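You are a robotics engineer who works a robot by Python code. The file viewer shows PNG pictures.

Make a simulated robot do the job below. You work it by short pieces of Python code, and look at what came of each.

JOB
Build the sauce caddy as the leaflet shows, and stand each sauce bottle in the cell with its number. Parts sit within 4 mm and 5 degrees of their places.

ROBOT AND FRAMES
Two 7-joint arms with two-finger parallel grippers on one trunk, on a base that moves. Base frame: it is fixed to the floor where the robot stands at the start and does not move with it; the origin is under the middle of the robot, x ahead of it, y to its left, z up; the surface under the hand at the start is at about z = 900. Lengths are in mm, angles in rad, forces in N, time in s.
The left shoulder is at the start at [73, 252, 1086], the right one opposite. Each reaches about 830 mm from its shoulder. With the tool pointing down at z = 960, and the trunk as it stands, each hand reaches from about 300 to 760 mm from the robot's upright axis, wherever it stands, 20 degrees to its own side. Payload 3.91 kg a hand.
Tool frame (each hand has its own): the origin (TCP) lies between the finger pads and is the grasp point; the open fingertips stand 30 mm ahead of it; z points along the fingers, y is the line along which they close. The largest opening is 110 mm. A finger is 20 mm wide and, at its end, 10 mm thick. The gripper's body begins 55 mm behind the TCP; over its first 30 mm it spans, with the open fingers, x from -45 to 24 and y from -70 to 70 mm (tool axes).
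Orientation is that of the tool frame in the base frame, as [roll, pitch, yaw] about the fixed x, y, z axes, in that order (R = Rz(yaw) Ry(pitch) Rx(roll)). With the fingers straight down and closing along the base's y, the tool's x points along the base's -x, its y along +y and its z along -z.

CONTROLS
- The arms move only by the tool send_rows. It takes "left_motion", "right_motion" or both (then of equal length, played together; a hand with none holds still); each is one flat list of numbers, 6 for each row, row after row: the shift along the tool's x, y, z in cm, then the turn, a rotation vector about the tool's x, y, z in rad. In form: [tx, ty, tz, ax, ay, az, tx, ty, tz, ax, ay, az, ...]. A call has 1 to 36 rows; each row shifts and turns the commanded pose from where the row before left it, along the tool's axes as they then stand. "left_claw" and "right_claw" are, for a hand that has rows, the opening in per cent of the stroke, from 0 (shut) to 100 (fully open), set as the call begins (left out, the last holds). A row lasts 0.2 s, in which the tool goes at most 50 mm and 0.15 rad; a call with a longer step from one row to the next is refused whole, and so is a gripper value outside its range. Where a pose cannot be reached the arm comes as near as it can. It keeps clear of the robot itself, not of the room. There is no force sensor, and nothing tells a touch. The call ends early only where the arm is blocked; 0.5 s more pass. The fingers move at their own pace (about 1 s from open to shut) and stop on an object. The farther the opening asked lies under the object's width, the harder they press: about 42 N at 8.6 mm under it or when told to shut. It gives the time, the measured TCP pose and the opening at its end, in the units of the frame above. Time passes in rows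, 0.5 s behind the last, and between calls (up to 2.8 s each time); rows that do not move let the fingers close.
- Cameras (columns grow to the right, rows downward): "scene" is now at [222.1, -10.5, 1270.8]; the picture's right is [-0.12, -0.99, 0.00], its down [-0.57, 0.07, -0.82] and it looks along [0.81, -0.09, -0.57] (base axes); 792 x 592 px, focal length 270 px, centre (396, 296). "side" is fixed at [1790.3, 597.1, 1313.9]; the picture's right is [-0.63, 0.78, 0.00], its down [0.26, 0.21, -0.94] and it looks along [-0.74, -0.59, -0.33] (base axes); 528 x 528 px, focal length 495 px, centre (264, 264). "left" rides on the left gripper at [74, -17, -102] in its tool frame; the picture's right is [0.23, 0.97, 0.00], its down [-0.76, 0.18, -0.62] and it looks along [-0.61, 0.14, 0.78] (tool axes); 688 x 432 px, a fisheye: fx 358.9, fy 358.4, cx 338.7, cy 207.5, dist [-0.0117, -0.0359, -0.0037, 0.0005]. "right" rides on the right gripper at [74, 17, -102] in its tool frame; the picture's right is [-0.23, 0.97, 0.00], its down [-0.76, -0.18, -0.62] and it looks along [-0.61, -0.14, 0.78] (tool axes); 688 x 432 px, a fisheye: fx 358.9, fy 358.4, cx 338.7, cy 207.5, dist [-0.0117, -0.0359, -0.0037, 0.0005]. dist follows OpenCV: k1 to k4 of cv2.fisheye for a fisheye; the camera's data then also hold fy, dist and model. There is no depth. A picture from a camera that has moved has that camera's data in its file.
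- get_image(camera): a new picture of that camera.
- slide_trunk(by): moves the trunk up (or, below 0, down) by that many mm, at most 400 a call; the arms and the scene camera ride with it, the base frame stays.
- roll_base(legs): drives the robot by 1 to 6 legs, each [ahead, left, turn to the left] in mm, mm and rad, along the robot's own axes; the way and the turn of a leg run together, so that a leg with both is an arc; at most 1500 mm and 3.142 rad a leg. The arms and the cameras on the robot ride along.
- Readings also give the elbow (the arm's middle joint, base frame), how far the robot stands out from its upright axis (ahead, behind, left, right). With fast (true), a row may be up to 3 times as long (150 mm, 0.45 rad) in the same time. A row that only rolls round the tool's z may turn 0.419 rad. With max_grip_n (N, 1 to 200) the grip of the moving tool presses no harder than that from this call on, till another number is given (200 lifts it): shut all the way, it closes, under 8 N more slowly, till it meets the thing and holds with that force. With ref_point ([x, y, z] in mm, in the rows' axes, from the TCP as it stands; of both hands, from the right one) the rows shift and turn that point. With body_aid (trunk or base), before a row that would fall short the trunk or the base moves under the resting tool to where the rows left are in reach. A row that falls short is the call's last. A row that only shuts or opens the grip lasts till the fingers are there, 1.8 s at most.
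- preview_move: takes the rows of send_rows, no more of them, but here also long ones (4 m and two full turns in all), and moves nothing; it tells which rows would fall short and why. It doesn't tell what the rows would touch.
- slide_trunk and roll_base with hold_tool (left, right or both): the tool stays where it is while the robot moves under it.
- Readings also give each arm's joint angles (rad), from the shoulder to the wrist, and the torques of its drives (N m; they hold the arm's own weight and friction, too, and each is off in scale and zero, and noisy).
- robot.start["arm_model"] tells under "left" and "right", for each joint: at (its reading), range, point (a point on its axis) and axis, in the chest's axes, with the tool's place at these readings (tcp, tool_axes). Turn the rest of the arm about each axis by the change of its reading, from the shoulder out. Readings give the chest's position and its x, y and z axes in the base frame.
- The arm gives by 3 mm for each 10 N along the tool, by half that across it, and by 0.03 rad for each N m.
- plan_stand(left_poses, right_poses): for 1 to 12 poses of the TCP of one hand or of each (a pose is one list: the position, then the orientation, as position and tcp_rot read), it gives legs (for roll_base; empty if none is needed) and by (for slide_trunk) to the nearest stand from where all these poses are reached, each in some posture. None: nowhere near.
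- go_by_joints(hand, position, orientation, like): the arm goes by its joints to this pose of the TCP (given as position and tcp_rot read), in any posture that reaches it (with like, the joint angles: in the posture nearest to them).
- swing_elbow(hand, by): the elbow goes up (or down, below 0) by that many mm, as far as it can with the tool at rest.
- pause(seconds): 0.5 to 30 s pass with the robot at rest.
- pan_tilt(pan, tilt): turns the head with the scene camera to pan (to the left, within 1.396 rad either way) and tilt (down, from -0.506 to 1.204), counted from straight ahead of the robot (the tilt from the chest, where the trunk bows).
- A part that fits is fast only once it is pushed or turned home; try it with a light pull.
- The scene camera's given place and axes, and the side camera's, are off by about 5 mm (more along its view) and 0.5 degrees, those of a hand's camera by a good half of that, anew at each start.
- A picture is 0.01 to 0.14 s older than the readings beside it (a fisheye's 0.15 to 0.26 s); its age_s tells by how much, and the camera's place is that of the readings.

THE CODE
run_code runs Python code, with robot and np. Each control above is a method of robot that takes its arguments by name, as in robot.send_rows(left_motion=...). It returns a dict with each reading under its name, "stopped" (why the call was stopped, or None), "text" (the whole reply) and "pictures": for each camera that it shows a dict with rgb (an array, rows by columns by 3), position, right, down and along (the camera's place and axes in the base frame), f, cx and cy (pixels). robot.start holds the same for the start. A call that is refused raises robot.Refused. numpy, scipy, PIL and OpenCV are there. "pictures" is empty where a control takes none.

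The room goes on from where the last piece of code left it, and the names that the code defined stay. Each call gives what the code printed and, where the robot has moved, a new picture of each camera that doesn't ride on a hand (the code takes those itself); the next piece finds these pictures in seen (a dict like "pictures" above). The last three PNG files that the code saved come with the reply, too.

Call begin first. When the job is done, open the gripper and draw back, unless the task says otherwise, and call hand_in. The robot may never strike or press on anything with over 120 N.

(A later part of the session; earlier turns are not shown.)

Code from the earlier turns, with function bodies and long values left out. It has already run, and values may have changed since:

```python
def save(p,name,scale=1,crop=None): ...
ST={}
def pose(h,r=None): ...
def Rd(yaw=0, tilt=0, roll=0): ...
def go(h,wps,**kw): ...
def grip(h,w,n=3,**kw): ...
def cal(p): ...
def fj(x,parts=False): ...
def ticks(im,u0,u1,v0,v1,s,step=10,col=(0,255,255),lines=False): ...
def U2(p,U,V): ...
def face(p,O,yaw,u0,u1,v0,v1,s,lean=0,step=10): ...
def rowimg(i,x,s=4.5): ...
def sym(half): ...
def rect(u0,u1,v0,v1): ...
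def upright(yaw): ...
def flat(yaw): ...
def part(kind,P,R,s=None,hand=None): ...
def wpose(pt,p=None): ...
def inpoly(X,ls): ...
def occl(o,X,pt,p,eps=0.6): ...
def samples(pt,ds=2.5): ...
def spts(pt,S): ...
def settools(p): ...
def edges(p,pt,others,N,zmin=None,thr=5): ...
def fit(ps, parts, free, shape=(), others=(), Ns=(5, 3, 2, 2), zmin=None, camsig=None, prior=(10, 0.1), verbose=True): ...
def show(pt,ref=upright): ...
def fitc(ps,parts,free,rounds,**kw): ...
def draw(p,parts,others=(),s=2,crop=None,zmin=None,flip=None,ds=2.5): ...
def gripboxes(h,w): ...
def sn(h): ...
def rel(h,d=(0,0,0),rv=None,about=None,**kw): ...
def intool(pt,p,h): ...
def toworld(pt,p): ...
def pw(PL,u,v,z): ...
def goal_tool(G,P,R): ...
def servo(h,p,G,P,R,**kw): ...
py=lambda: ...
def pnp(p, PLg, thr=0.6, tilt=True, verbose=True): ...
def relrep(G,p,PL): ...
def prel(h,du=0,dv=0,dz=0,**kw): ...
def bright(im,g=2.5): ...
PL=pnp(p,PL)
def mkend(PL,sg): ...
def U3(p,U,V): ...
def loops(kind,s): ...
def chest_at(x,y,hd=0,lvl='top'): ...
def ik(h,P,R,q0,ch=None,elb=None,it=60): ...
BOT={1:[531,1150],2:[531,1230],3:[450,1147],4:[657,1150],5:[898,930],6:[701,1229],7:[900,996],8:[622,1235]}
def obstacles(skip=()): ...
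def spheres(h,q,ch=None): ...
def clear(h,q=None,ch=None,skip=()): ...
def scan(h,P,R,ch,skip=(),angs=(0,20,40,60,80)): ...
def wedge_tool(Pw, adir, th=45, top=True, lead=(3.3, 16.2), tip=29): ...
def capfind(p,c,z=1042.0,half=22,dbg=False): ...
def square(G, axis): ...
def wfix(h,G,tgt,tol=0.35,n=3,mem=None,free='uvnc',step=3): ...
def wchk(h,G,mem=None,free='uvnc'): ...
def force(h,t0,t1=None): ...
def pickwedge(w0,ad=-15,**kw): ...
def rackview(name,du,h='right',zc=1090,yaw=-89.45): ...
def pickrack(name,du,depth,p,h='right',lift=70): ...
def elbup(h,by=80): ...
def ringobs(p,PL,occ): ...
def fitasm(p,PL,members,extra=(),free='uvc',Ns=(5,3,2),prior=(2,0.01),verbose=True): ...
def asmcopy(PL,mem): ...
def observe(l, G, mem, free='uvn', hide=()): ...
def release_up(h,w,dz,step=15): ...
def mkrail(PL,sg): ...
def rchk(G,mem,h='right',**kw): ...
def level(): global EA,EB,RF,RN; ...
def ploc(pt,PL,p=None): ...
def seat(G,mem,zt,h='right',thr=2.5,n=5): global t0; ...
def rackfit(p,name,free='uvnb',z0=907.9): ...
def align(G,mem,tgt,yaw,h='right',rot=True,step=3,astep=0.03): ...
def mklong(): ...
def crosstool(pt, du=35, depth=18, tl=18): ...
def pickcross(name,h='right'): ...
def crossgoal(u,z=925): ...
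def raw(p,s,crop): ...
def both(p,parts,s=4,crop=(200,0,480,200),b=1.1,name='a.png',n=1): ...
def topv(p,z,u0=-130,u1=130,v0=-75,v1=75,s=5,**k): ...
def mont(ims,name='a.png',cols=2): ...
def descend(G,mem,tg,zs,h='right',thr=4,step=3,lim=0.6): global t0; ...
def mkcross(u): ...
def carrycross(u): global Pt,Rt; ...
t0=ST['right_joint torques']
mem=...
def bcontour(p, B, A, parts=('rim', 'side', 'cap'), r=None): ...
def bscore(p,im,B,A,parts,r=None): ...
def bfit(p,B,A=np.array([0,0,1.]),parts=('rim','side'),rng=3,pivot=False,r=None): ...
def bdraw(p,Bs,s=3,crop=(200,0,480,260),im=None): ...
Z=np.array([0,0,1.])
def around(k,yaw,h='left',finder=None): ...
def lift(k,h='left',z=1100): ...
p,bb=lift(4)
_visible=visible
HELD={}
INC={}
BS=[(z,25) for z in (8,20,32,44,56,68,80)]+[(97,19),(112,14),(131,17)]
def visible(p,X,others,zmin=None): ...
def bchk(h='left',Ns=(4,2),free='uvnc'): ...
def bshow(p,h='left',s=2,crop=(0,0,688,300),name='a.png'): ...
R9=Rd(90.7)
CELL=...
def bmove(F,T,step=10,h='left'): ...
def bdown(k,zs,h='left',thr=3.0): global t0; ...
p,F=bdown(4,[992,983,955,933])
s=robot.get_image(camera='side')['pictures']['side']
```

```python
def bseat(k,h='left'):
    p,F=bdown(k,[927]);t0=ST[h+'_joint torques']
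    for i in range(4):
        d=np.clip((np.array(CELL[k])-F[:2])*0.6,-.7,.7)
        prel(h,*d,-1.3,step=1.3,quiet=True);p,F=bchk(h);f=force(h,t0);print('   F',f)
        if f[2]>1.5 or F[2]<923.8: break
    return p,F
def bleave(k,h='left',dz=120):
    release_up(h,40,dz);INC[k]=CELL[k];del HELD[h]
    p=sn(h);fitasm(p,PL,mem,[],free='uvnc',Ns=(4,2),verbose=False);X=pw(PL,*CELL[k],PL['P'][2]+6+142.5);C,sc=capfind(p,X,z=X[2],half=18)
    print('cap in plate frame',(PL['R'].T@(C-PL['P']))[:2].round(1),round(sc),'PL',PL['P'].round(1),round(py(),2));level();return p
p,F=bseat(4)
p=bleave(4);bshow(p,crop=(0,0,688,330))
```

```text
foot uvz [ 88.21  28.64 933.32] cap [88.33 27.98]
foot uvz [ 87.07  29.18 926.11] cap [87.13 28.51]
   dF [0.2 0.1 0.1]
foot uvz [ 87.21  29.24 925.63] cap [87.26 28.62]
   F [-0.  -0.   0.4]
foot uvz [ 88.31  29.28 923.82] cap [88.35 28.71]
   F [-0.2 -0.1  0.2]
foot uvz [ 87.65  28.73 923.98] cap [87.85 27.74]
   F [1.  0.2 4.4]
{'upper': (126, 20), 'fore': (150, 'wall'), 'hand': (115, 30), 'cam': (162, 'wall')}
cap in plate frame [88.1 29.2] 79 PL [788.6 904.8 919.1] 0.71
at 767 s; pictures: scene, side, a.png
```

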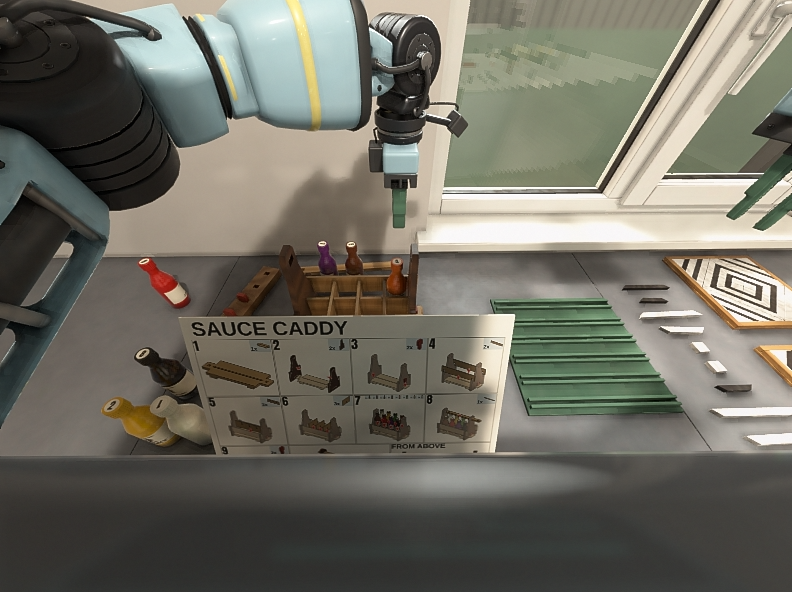

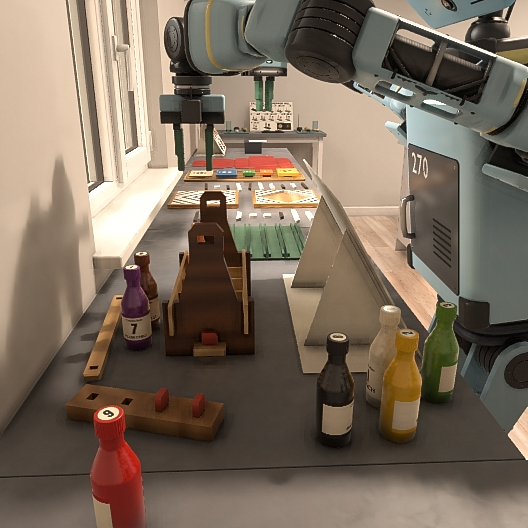

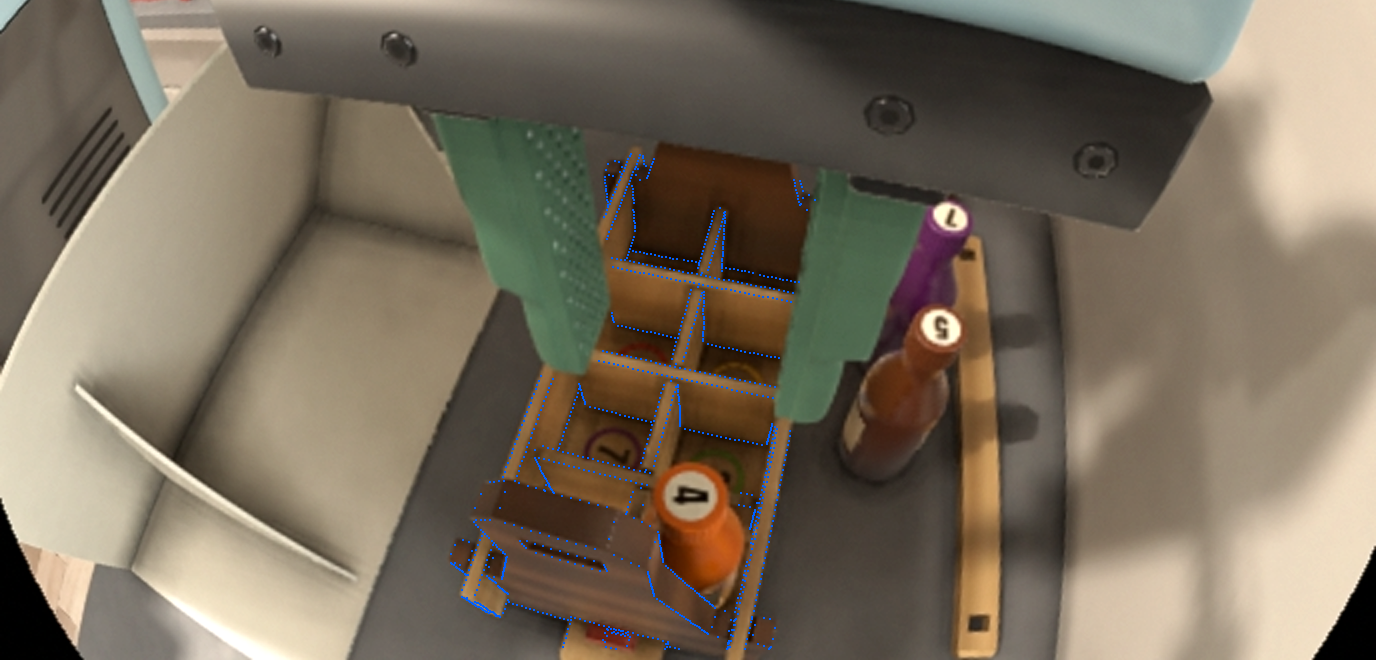

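```python
for k in (5,7): X,sc=capfind(p,BOT[k],z=1042.5);print(k,X,sc);BOT[k]=[X[0],X[1]]
go('left',[([*BOT[5],1195],Rd(90))],claw=42,step=25)
p,B=around(5,90)
im=bdraw(p,[(B,Z)],3,(200,0,480,260))
p,bb=lift(5)
P,R=p['tools']['left'];mont([im,bdraw(p,[(P+R@bb,-R[:,2])],3,(200,0,480,260))],'a.png',2)
```

```text
5 [ 907.25  923.75 1042.5 ] 115.829384
7 [ 910.   991.  1042.5] 98.44811
left P [ 905.6  924.1 1193.6] rot(xyz vs down) [ 0.2  0.1 90. ] w 45.4 q [1.984, -0.017, -1.873, 0.494, -1.168, 1.677, -1.079] elb [ 627. 1045. 1339.]
{'upper': (80, 20), 'fore': (58, 'wall'), 'hand': (36, 'wall'), 'cam': (72, 'wall')}
cap [ 907.   923.  1042.5]
cap [ 907.    923.25 1042.5 ]
cap [ 907.5  923.5 1042.5] to go [-0.14 -0.18 -0.11]
body [907.12 924.5  900.  ] 1.53 {'upper': (49, 20), 'fore': (59, 'wall'), 'hand': (37, 'wall'), 'cam': (73, 'wall')}
width 24.9
foot in tool [ -0.54  -0.15 152.72] [ -0.29  -0.02 152.72] 1.47 1.39 width 24.9
at 778 s; pictures: scene, side, a.png
```

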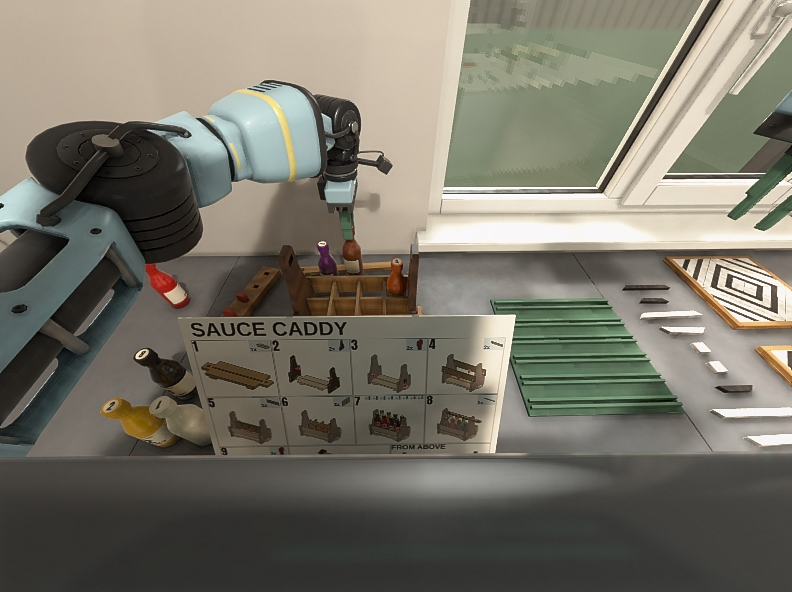

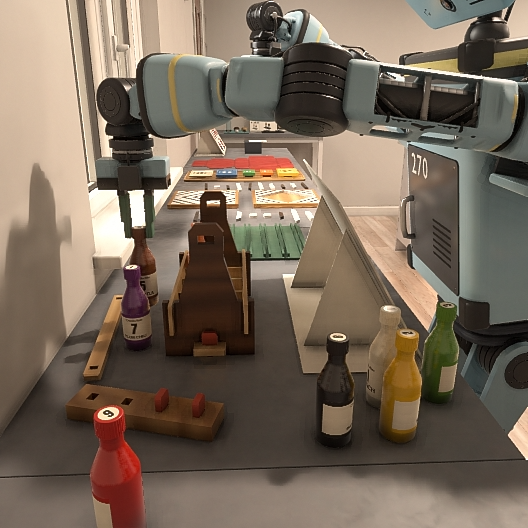

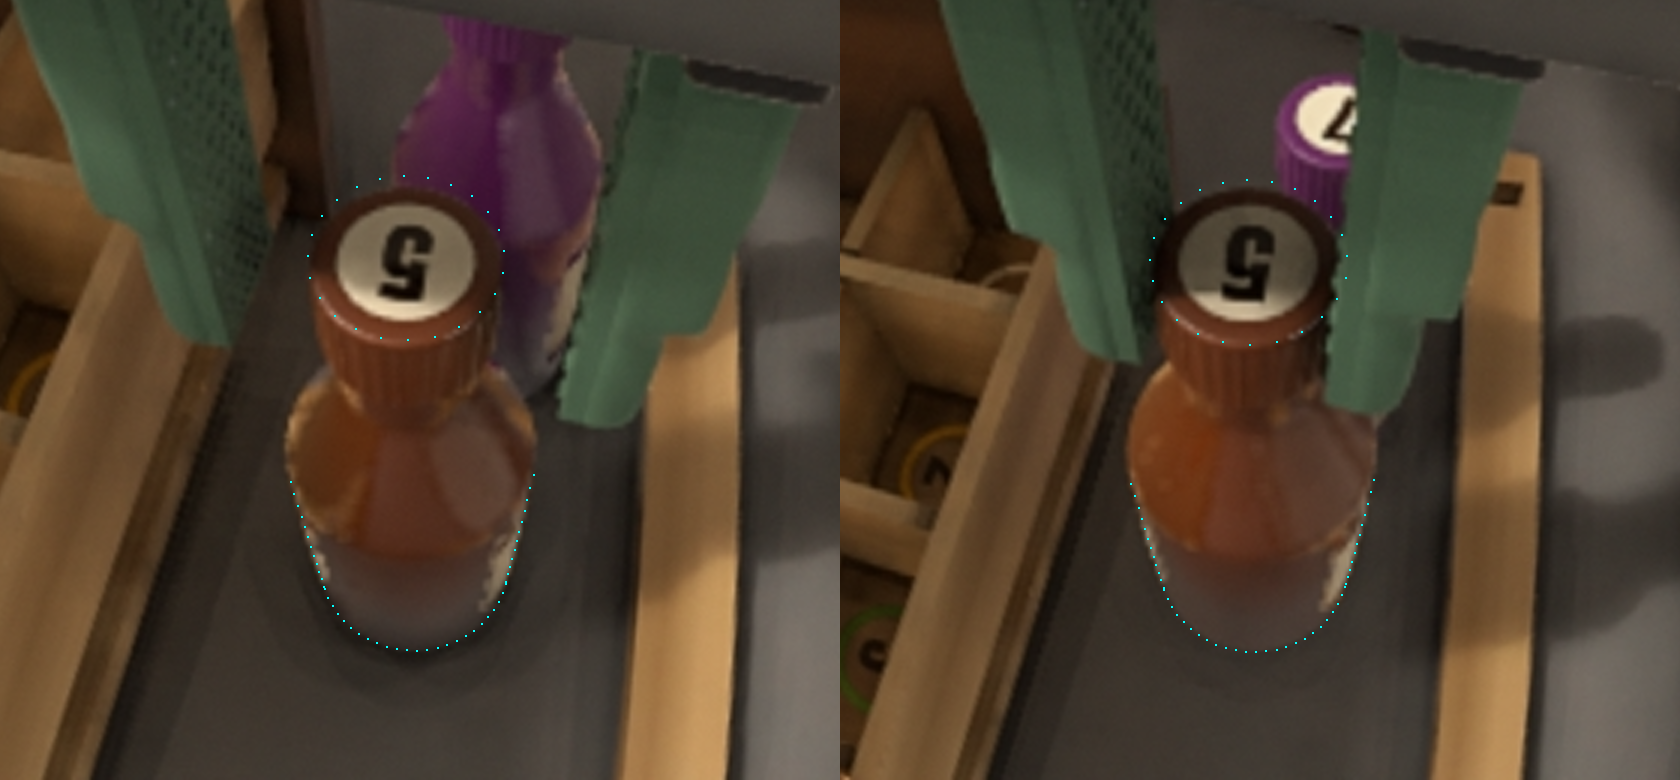

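```python
HELD['left']=bb+[0.4,0,0];del BOT[5]
P0,_=pose('left')
go('left',[([P0[0],P0[1],1178],R9),(pw(PL,-70,-29,1178),R9)],step=18);print(clear('left'))
p,F=bchk(Ns=(6,3,2));p,F=bmove(F,[-82,-29.3,1008]);p,F=bmove(F,[*CELL[5],1001],3);im=bshow(p,name=None)
p,F=bdown(5,[992,983,955,938]);print(clear('left'))
s=robot.get_image(camera='side')['pictures']['side']
mont([im,raw(s,4,(130,100,330,280))],'a.png',1)
```

```text
left P [ 758.5  976.3 1180.8] rot(xyz vs down) [-0.1  0.2 90.5] w 24.9 q [2.211, 0.531, -1.932, 1.648, -1.148, 1.456, -0.545] elb [ 577. 1221. 1395.]
{'upper': (164, 20), 'fore': (173, 20), 'hand': (101, 30), 'cam': (172, 30)}
foot uvz [ -72.48  -27.42 1025.43] cap [-72.86 -27.44]
foot uvz [ -82.07  -29.5  1006.98] cap [-82.31 -29.47]
foot uvz [ -87.17  -28.88 1001.85] cap [-87.47 -28.89]
foot uvz [ -87.07  -28.86 1001.91] cap [-87.37 -28.88]
foot uvz [-87.06 -29.51 990.77] cap [-87.46 -29.43]
   dF [ 0.2 -0.1 -0.6]
foot uvz [-87.09 -29.04 983.44] cap [-87.13 -29.13]
   dF [ 0.1 -0.1  0.4]
foot uvz [-86.79 -28.77 954.52] cap [-87.14 -28.85]
   dF [ 0.   0.1 -0.6]
foot uvz [-88.24 -28.58 938.97] cap [-88.42 -28.55]
   dF [-0.1 -0.1  0.9]
{'upper': (147, 20), 'fore': (102, 30), 'hand': (12, 30), 'cam': (113, 30)}
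at 792 s; pictures: scene, side, a.png
```

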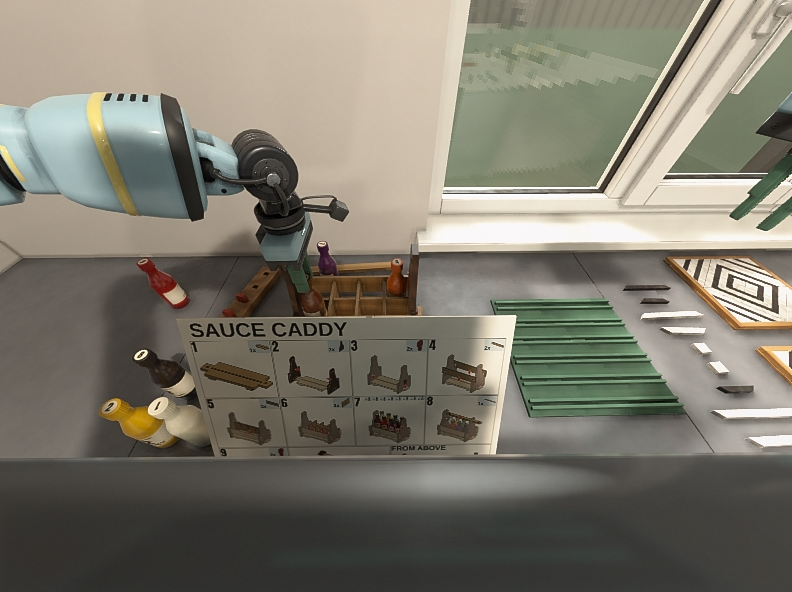

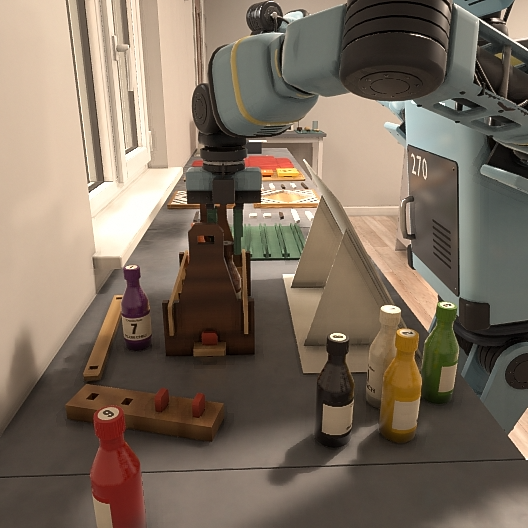

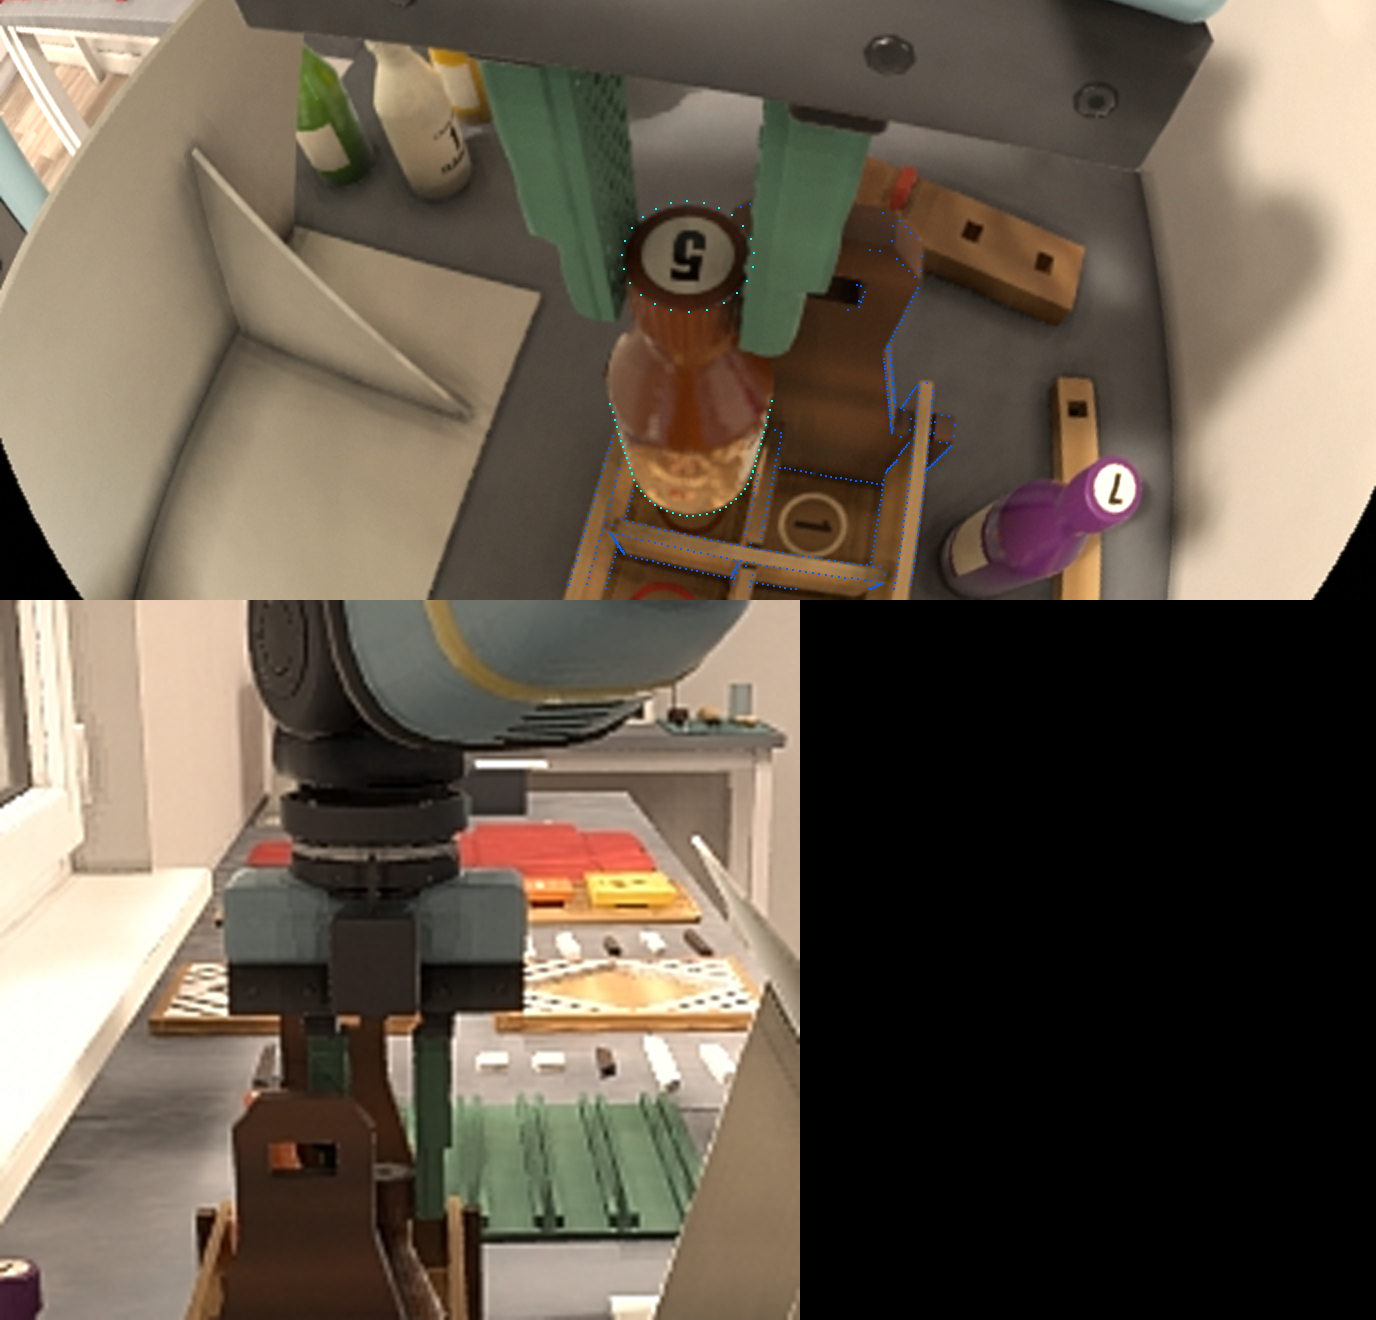

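```python
p,F=bseat(5);p=bleave(5);im=bshow(p,crop=(0,0,688,330),name=None)
go('left',[([700,1100,1215],Rd(90)),([*BOT[8],1190],Rd(90))],claw=42,step=30,quiet=True)
p,B=around(8,90)
p,bb=lift(8)
P,R=p['tools']['left'];mont([im,bdraw(p,[(P+R@bb,-R[:,2])],2,(100,0,580,260))],'a.png',1)
```

```text
foot uvz [-88.43 -28.7  938.63] cap [-88.62 -28.65]
foot uvz [-86.48 -29.58 926.4 ] cap [-86.74 -29.6 ]
   dF [0.1 0.  0.5]
foot uvz [-86.63 -29.44 925.75] cap [-86.88 -29.45]
   F [-0.1 -0.1  0. ]
foot uvz [-87.7  -29.41 925.21] cap [-87.85 -29.37]
   F [-0.  -0.1  0.3]
foot uvz [-87.7  -29.23 923.26] cap [-87.93 -29.24]
   F [-0.   0.  -0.3]
{'upper': (172, 20), 'fore': (182, 20), 'hand': (115, 30), 'cam': (191, 30)}
cap in plate frame [-86.7 -28.8] 85 PL [788.2 903.5 919.5] 0.63
{'upper': (202, 3), 'fore': (150, 20), 'hand': (114, 20), 'cam': (78, 20)}
cap [ 621.95 1234.2  1042.5 ]
cap [ 621.45 1234.7  1042.5 ]
cap [ 621.2 1234.2 1042.5] to go [-0.65 -0.93  1.7 ]
to go [-0.28 -0.06  0.08]
body [ 620.2  1237.95  900.  ] 1.36 {'upper': (201, 3), 'fore': (103, 20), 'hand': (62, 2), 'cam': (46, 20)}
width 24.7
foot in tool [ -2.     0.76 152.44] [ -3.5    1.76 152.46] 1.32 1.48 width 24.7
at 815 s; pictures: scene, side, a.png
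```

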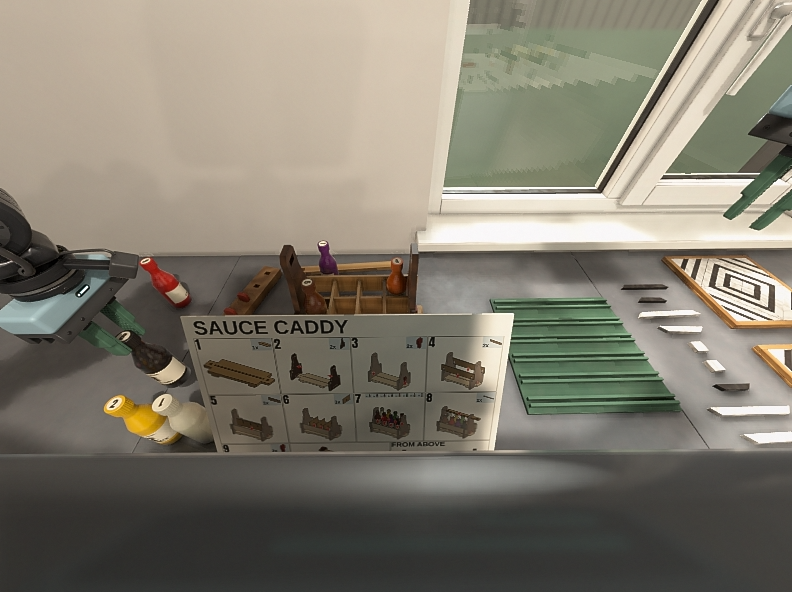

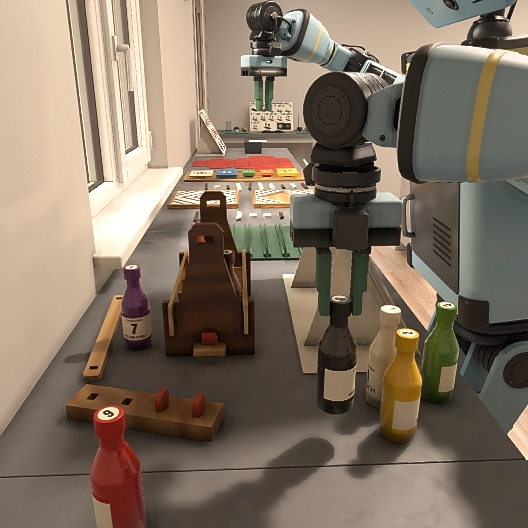

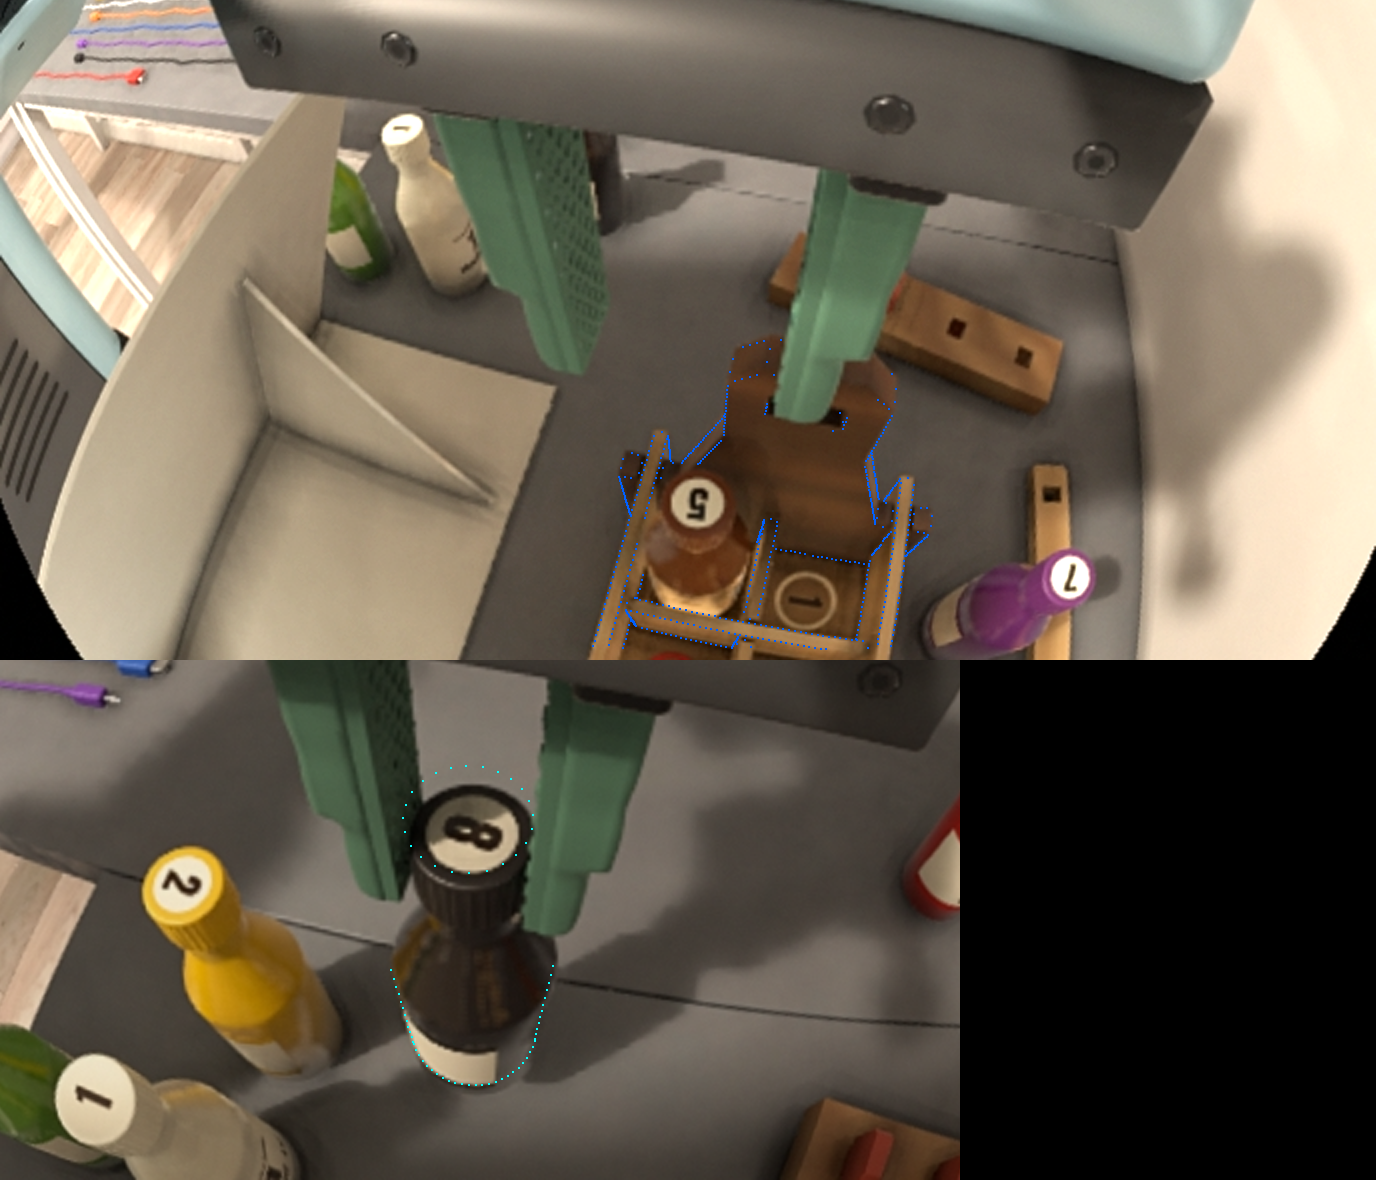

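```python
b0=np.array([-0.4,0.1,152.4])
mont([bright(bdraw(p,[(P+R@b0,-R[:,2])],5,(270,20,420,240)),1.5),bright(raw(p,5,(270,20,420,240)),1.5)],'a.png',2)
```

```text
at 815 s; pictures: a.png
```

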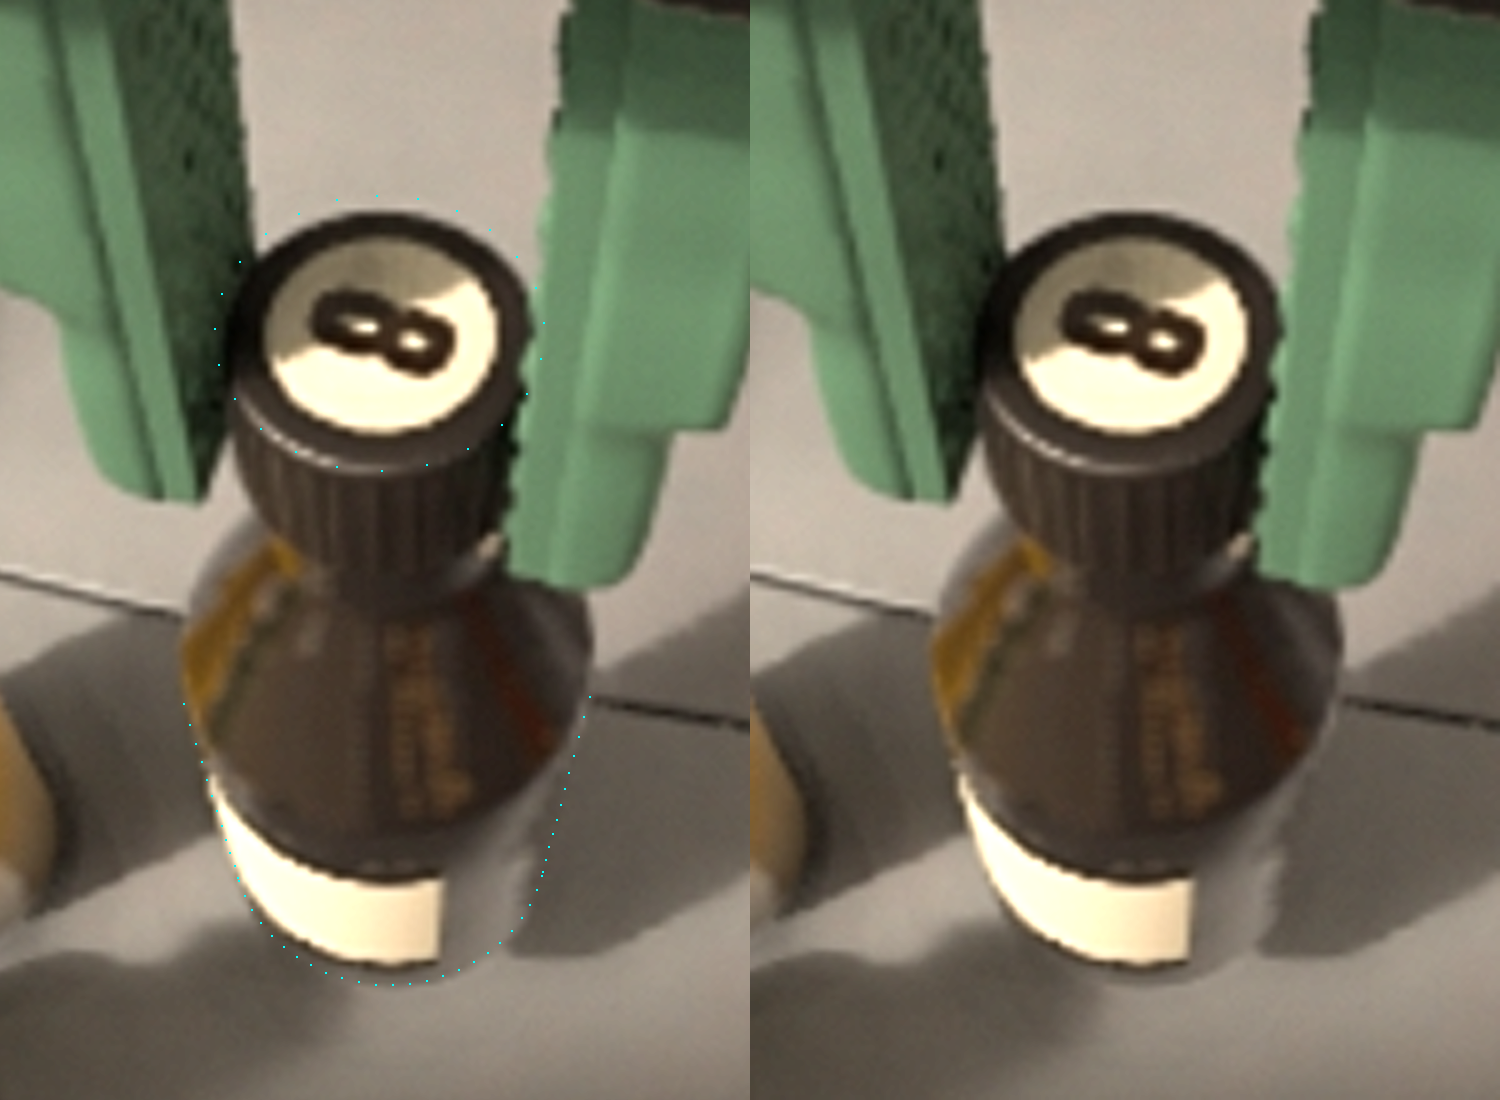

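```python
def lift(k,h='left',z=1100):
    w=grip(h,0,7,max_grip_n=30);print('width',w)
    if not 22<w<28: raise RuntimeError('bad grip')
    p=sn(h);P,R=p['tools'][h];c=R.T@(np.array([*BOT[k],1042.5])-P);b=np.array([c[0]*0.7-0.2,0.1,P[2]-900]);del BOT[k]
    rel(h,[0,0,z-P[2]],step=8,quiet=True);p=sn(h);HELD[h]=b;P,R=p['tools'][h]
    print('foot in tool',b.round(2),'width',ST[h+'_width'])
    return bright(bdraw(p,[(P+R@(b-[0.4,0,0]),-R[:,2])],3,(240,20,450,240)),1.3)
HELD['left']=np.array([0,0.1,152.4]);del BOT[8]
P0,_=pose('left')
go('left',[([P0[0]+25,P0[1],1235],R9),([680,1120,1235],R9),([680,880,1235],R9),(pw(PL,72,-33,1235),R9)],step=22);print(clear('left'))
p,F=bchk(Ns=(6,3,2));p,F=bmove(F,[81,-31,1010]);p,F=bmove(F,[*CELL[8],1001],3);im=bshow(p,name=None)
p,F=bdown(8,[992,983,955,935]);print(clear('left'))
mont([im,bshow(p,name=None)],'a.png',1)
```

```text
left P [ 757.2  831.6 1236.7] rot(xyz vs down) [-0.1  0.3 91.1] w 24.7 q [2.211, 0.141, -1.801, 1.318, -1.047, 1.557, -0.433] elb [ 602. 1099. 1415.]
{'upper': (156, 20), 'fore': (211, 'wall'), 'hand': (155, 20), 'cam': (202, 30)}
foot uvz [  74.09  -32.57 1083.86] cap [ 73.38 -32.82]
foot uvz [  80.16  -29.59 1010.32] cap [ 79.27 -29.79]
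foot uvz [  86.88  -28.67 1001.14] cap [ 86.13 -28.74]
foot uvz [  86.83  -28.6  1001.25] cap [ 86.07 -28.68]
foot uvz [ 87.52 -30.35 990.71] cap [ 86.94 -30.63]
   dF [ 0.1  0.3 -0.1]
foot uvz [ 87.5  -29.46 983.54] cap [ 86.82 -29.42]
   dF [ 0.1 -0.2 -0.4]
foot uvz [ 87.83 -28.76 955.03] cap [ 87.1  -28.91]
   dF [0.1 0.1 0.3]
foot uvz [ 87.67 -28.88 936.21] cap [ 86.97 -28.99]
   dF [-0.1  0.   0.2]
{'upper': (105, 20), 'fore': (101, 30), 'hand': (22, 30), 'cam': (66, 30)}
at 835 s; pictures: scene, side, a.png
```

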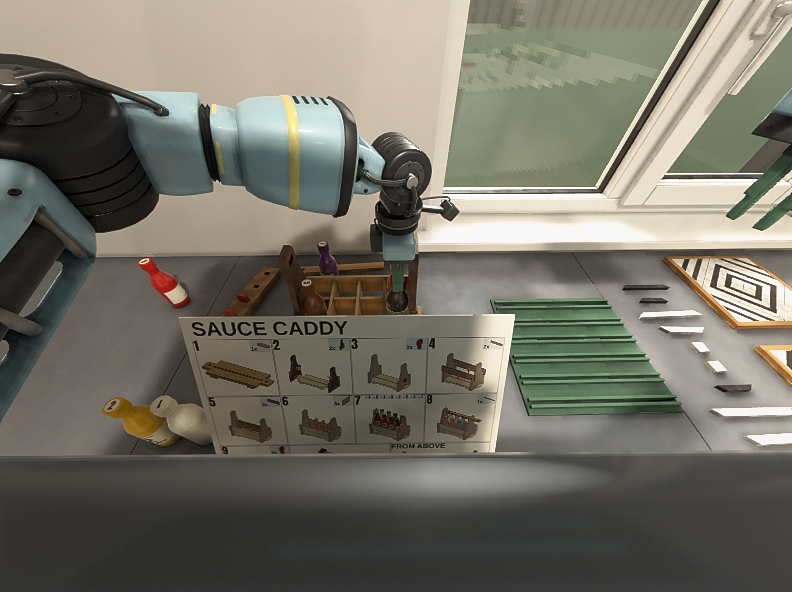

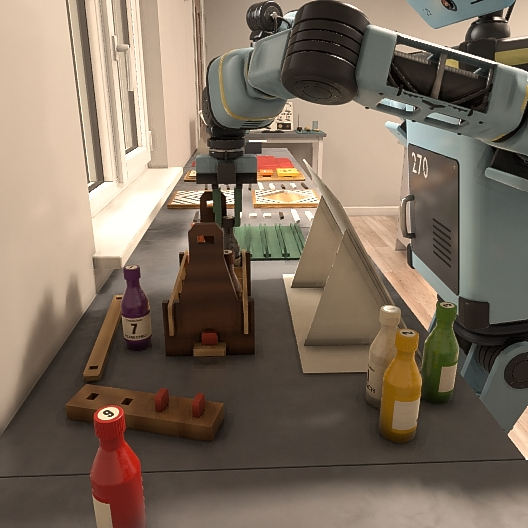

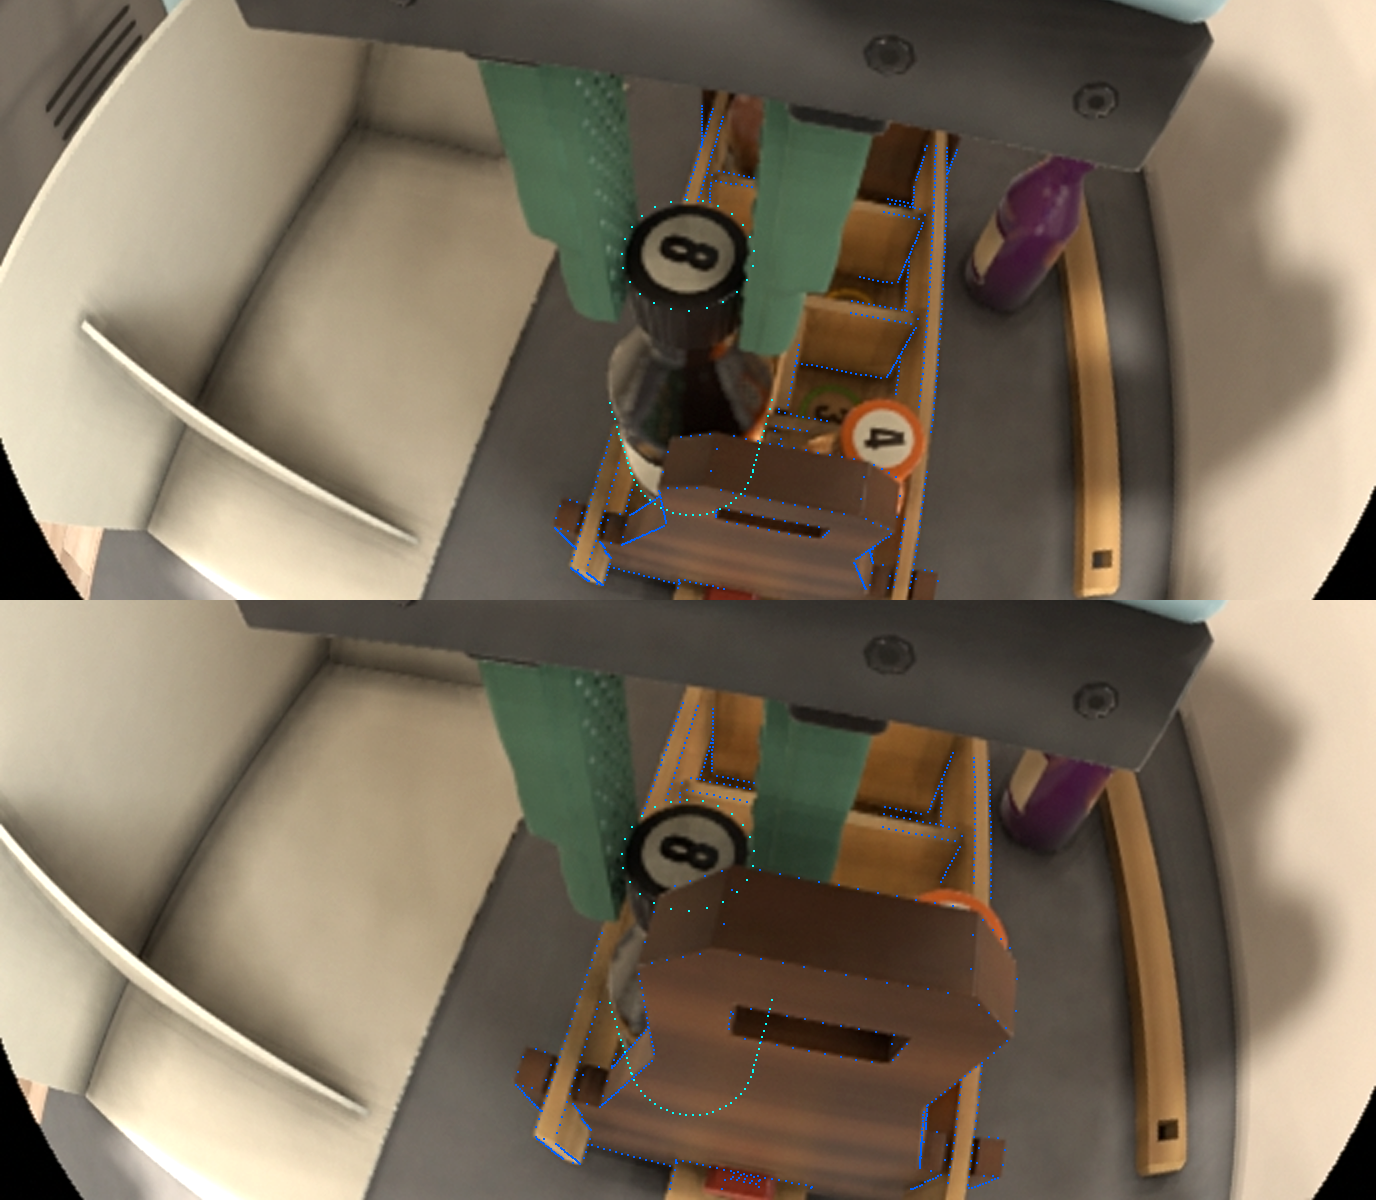

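```python
p,F=bseat(8);p=bleave(8);im=bshow(p,crop=(0,0,688,330),name=None)
go('left',[([830,920,1205],Rd(90)),([*BOT[7],1190],Rd(90))],claw=42,step=25,quiet=True);print(clear('left'))
p,B=around(7,90)
mont([im,lift(7)],'a.png',1)
```

```text
foot uvz [ 87.64 -28.89 936.14] cap [ 86.93 -29.  ]
foot uvz [ 87.42 -30.78 926.53] cap [ 86.76 -30.93]
   dF [-0.   0.   0.2]
foot uvz [ 88.39 -30.59 925.42] cap [ 87.74 -30.78]
   F [ 0.2 -0.  -0.3]
foot uvz [ 88.47 -29.58 924.69] cap [ 87.74 -29.77]
   F [0.  0.1 0.1]
foot uvz [ 87.48 -29.39 923.97] cap [ 86.79 -29.52]
   F [0.  0.2 0.5]
foot uvz [ 87.42 -29.39 923.96] cap [ 86.92 -29.53]
   F [0.1 0.3 3.8]
{'upper': (142, 20), 'fore': (188, 20), 'hand': (115, 30), 'cam': (162, 30)}
cap in plate frame [ 88.6 -28.6] 93 PL [788.9 904.5 919.1] 0.75
{'upper': (104, 20), 'fore': (56, 'wall'), 'hand': (34, 'wall'), 'cam': (70, 'wall')}
{'upper': (87, 20), 'fore': (58, 'wall'), 'hand': (36, 'wall'), 'cam': (72, 'wall')}
cap [ 910.   991.  1042.5]
cap [ 910.25  989.5  1042.5 ]
cap [ 910.   990.5 1042.5] to go [0.44 0.69 0.3 ]
to go [-0.61  0.1  -0.13]
body [909.   991.25 900.  ] 1.48 {'upper': (56, 20), 'fore': (55, 'wall'), 'hand': (26, 30), 'cam': (69, 'wall')}
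width 24.5
foot in tool [ -0.32   0.1  152.63] width 24.5
at 859 s; pictures: scene, side, a.png
```

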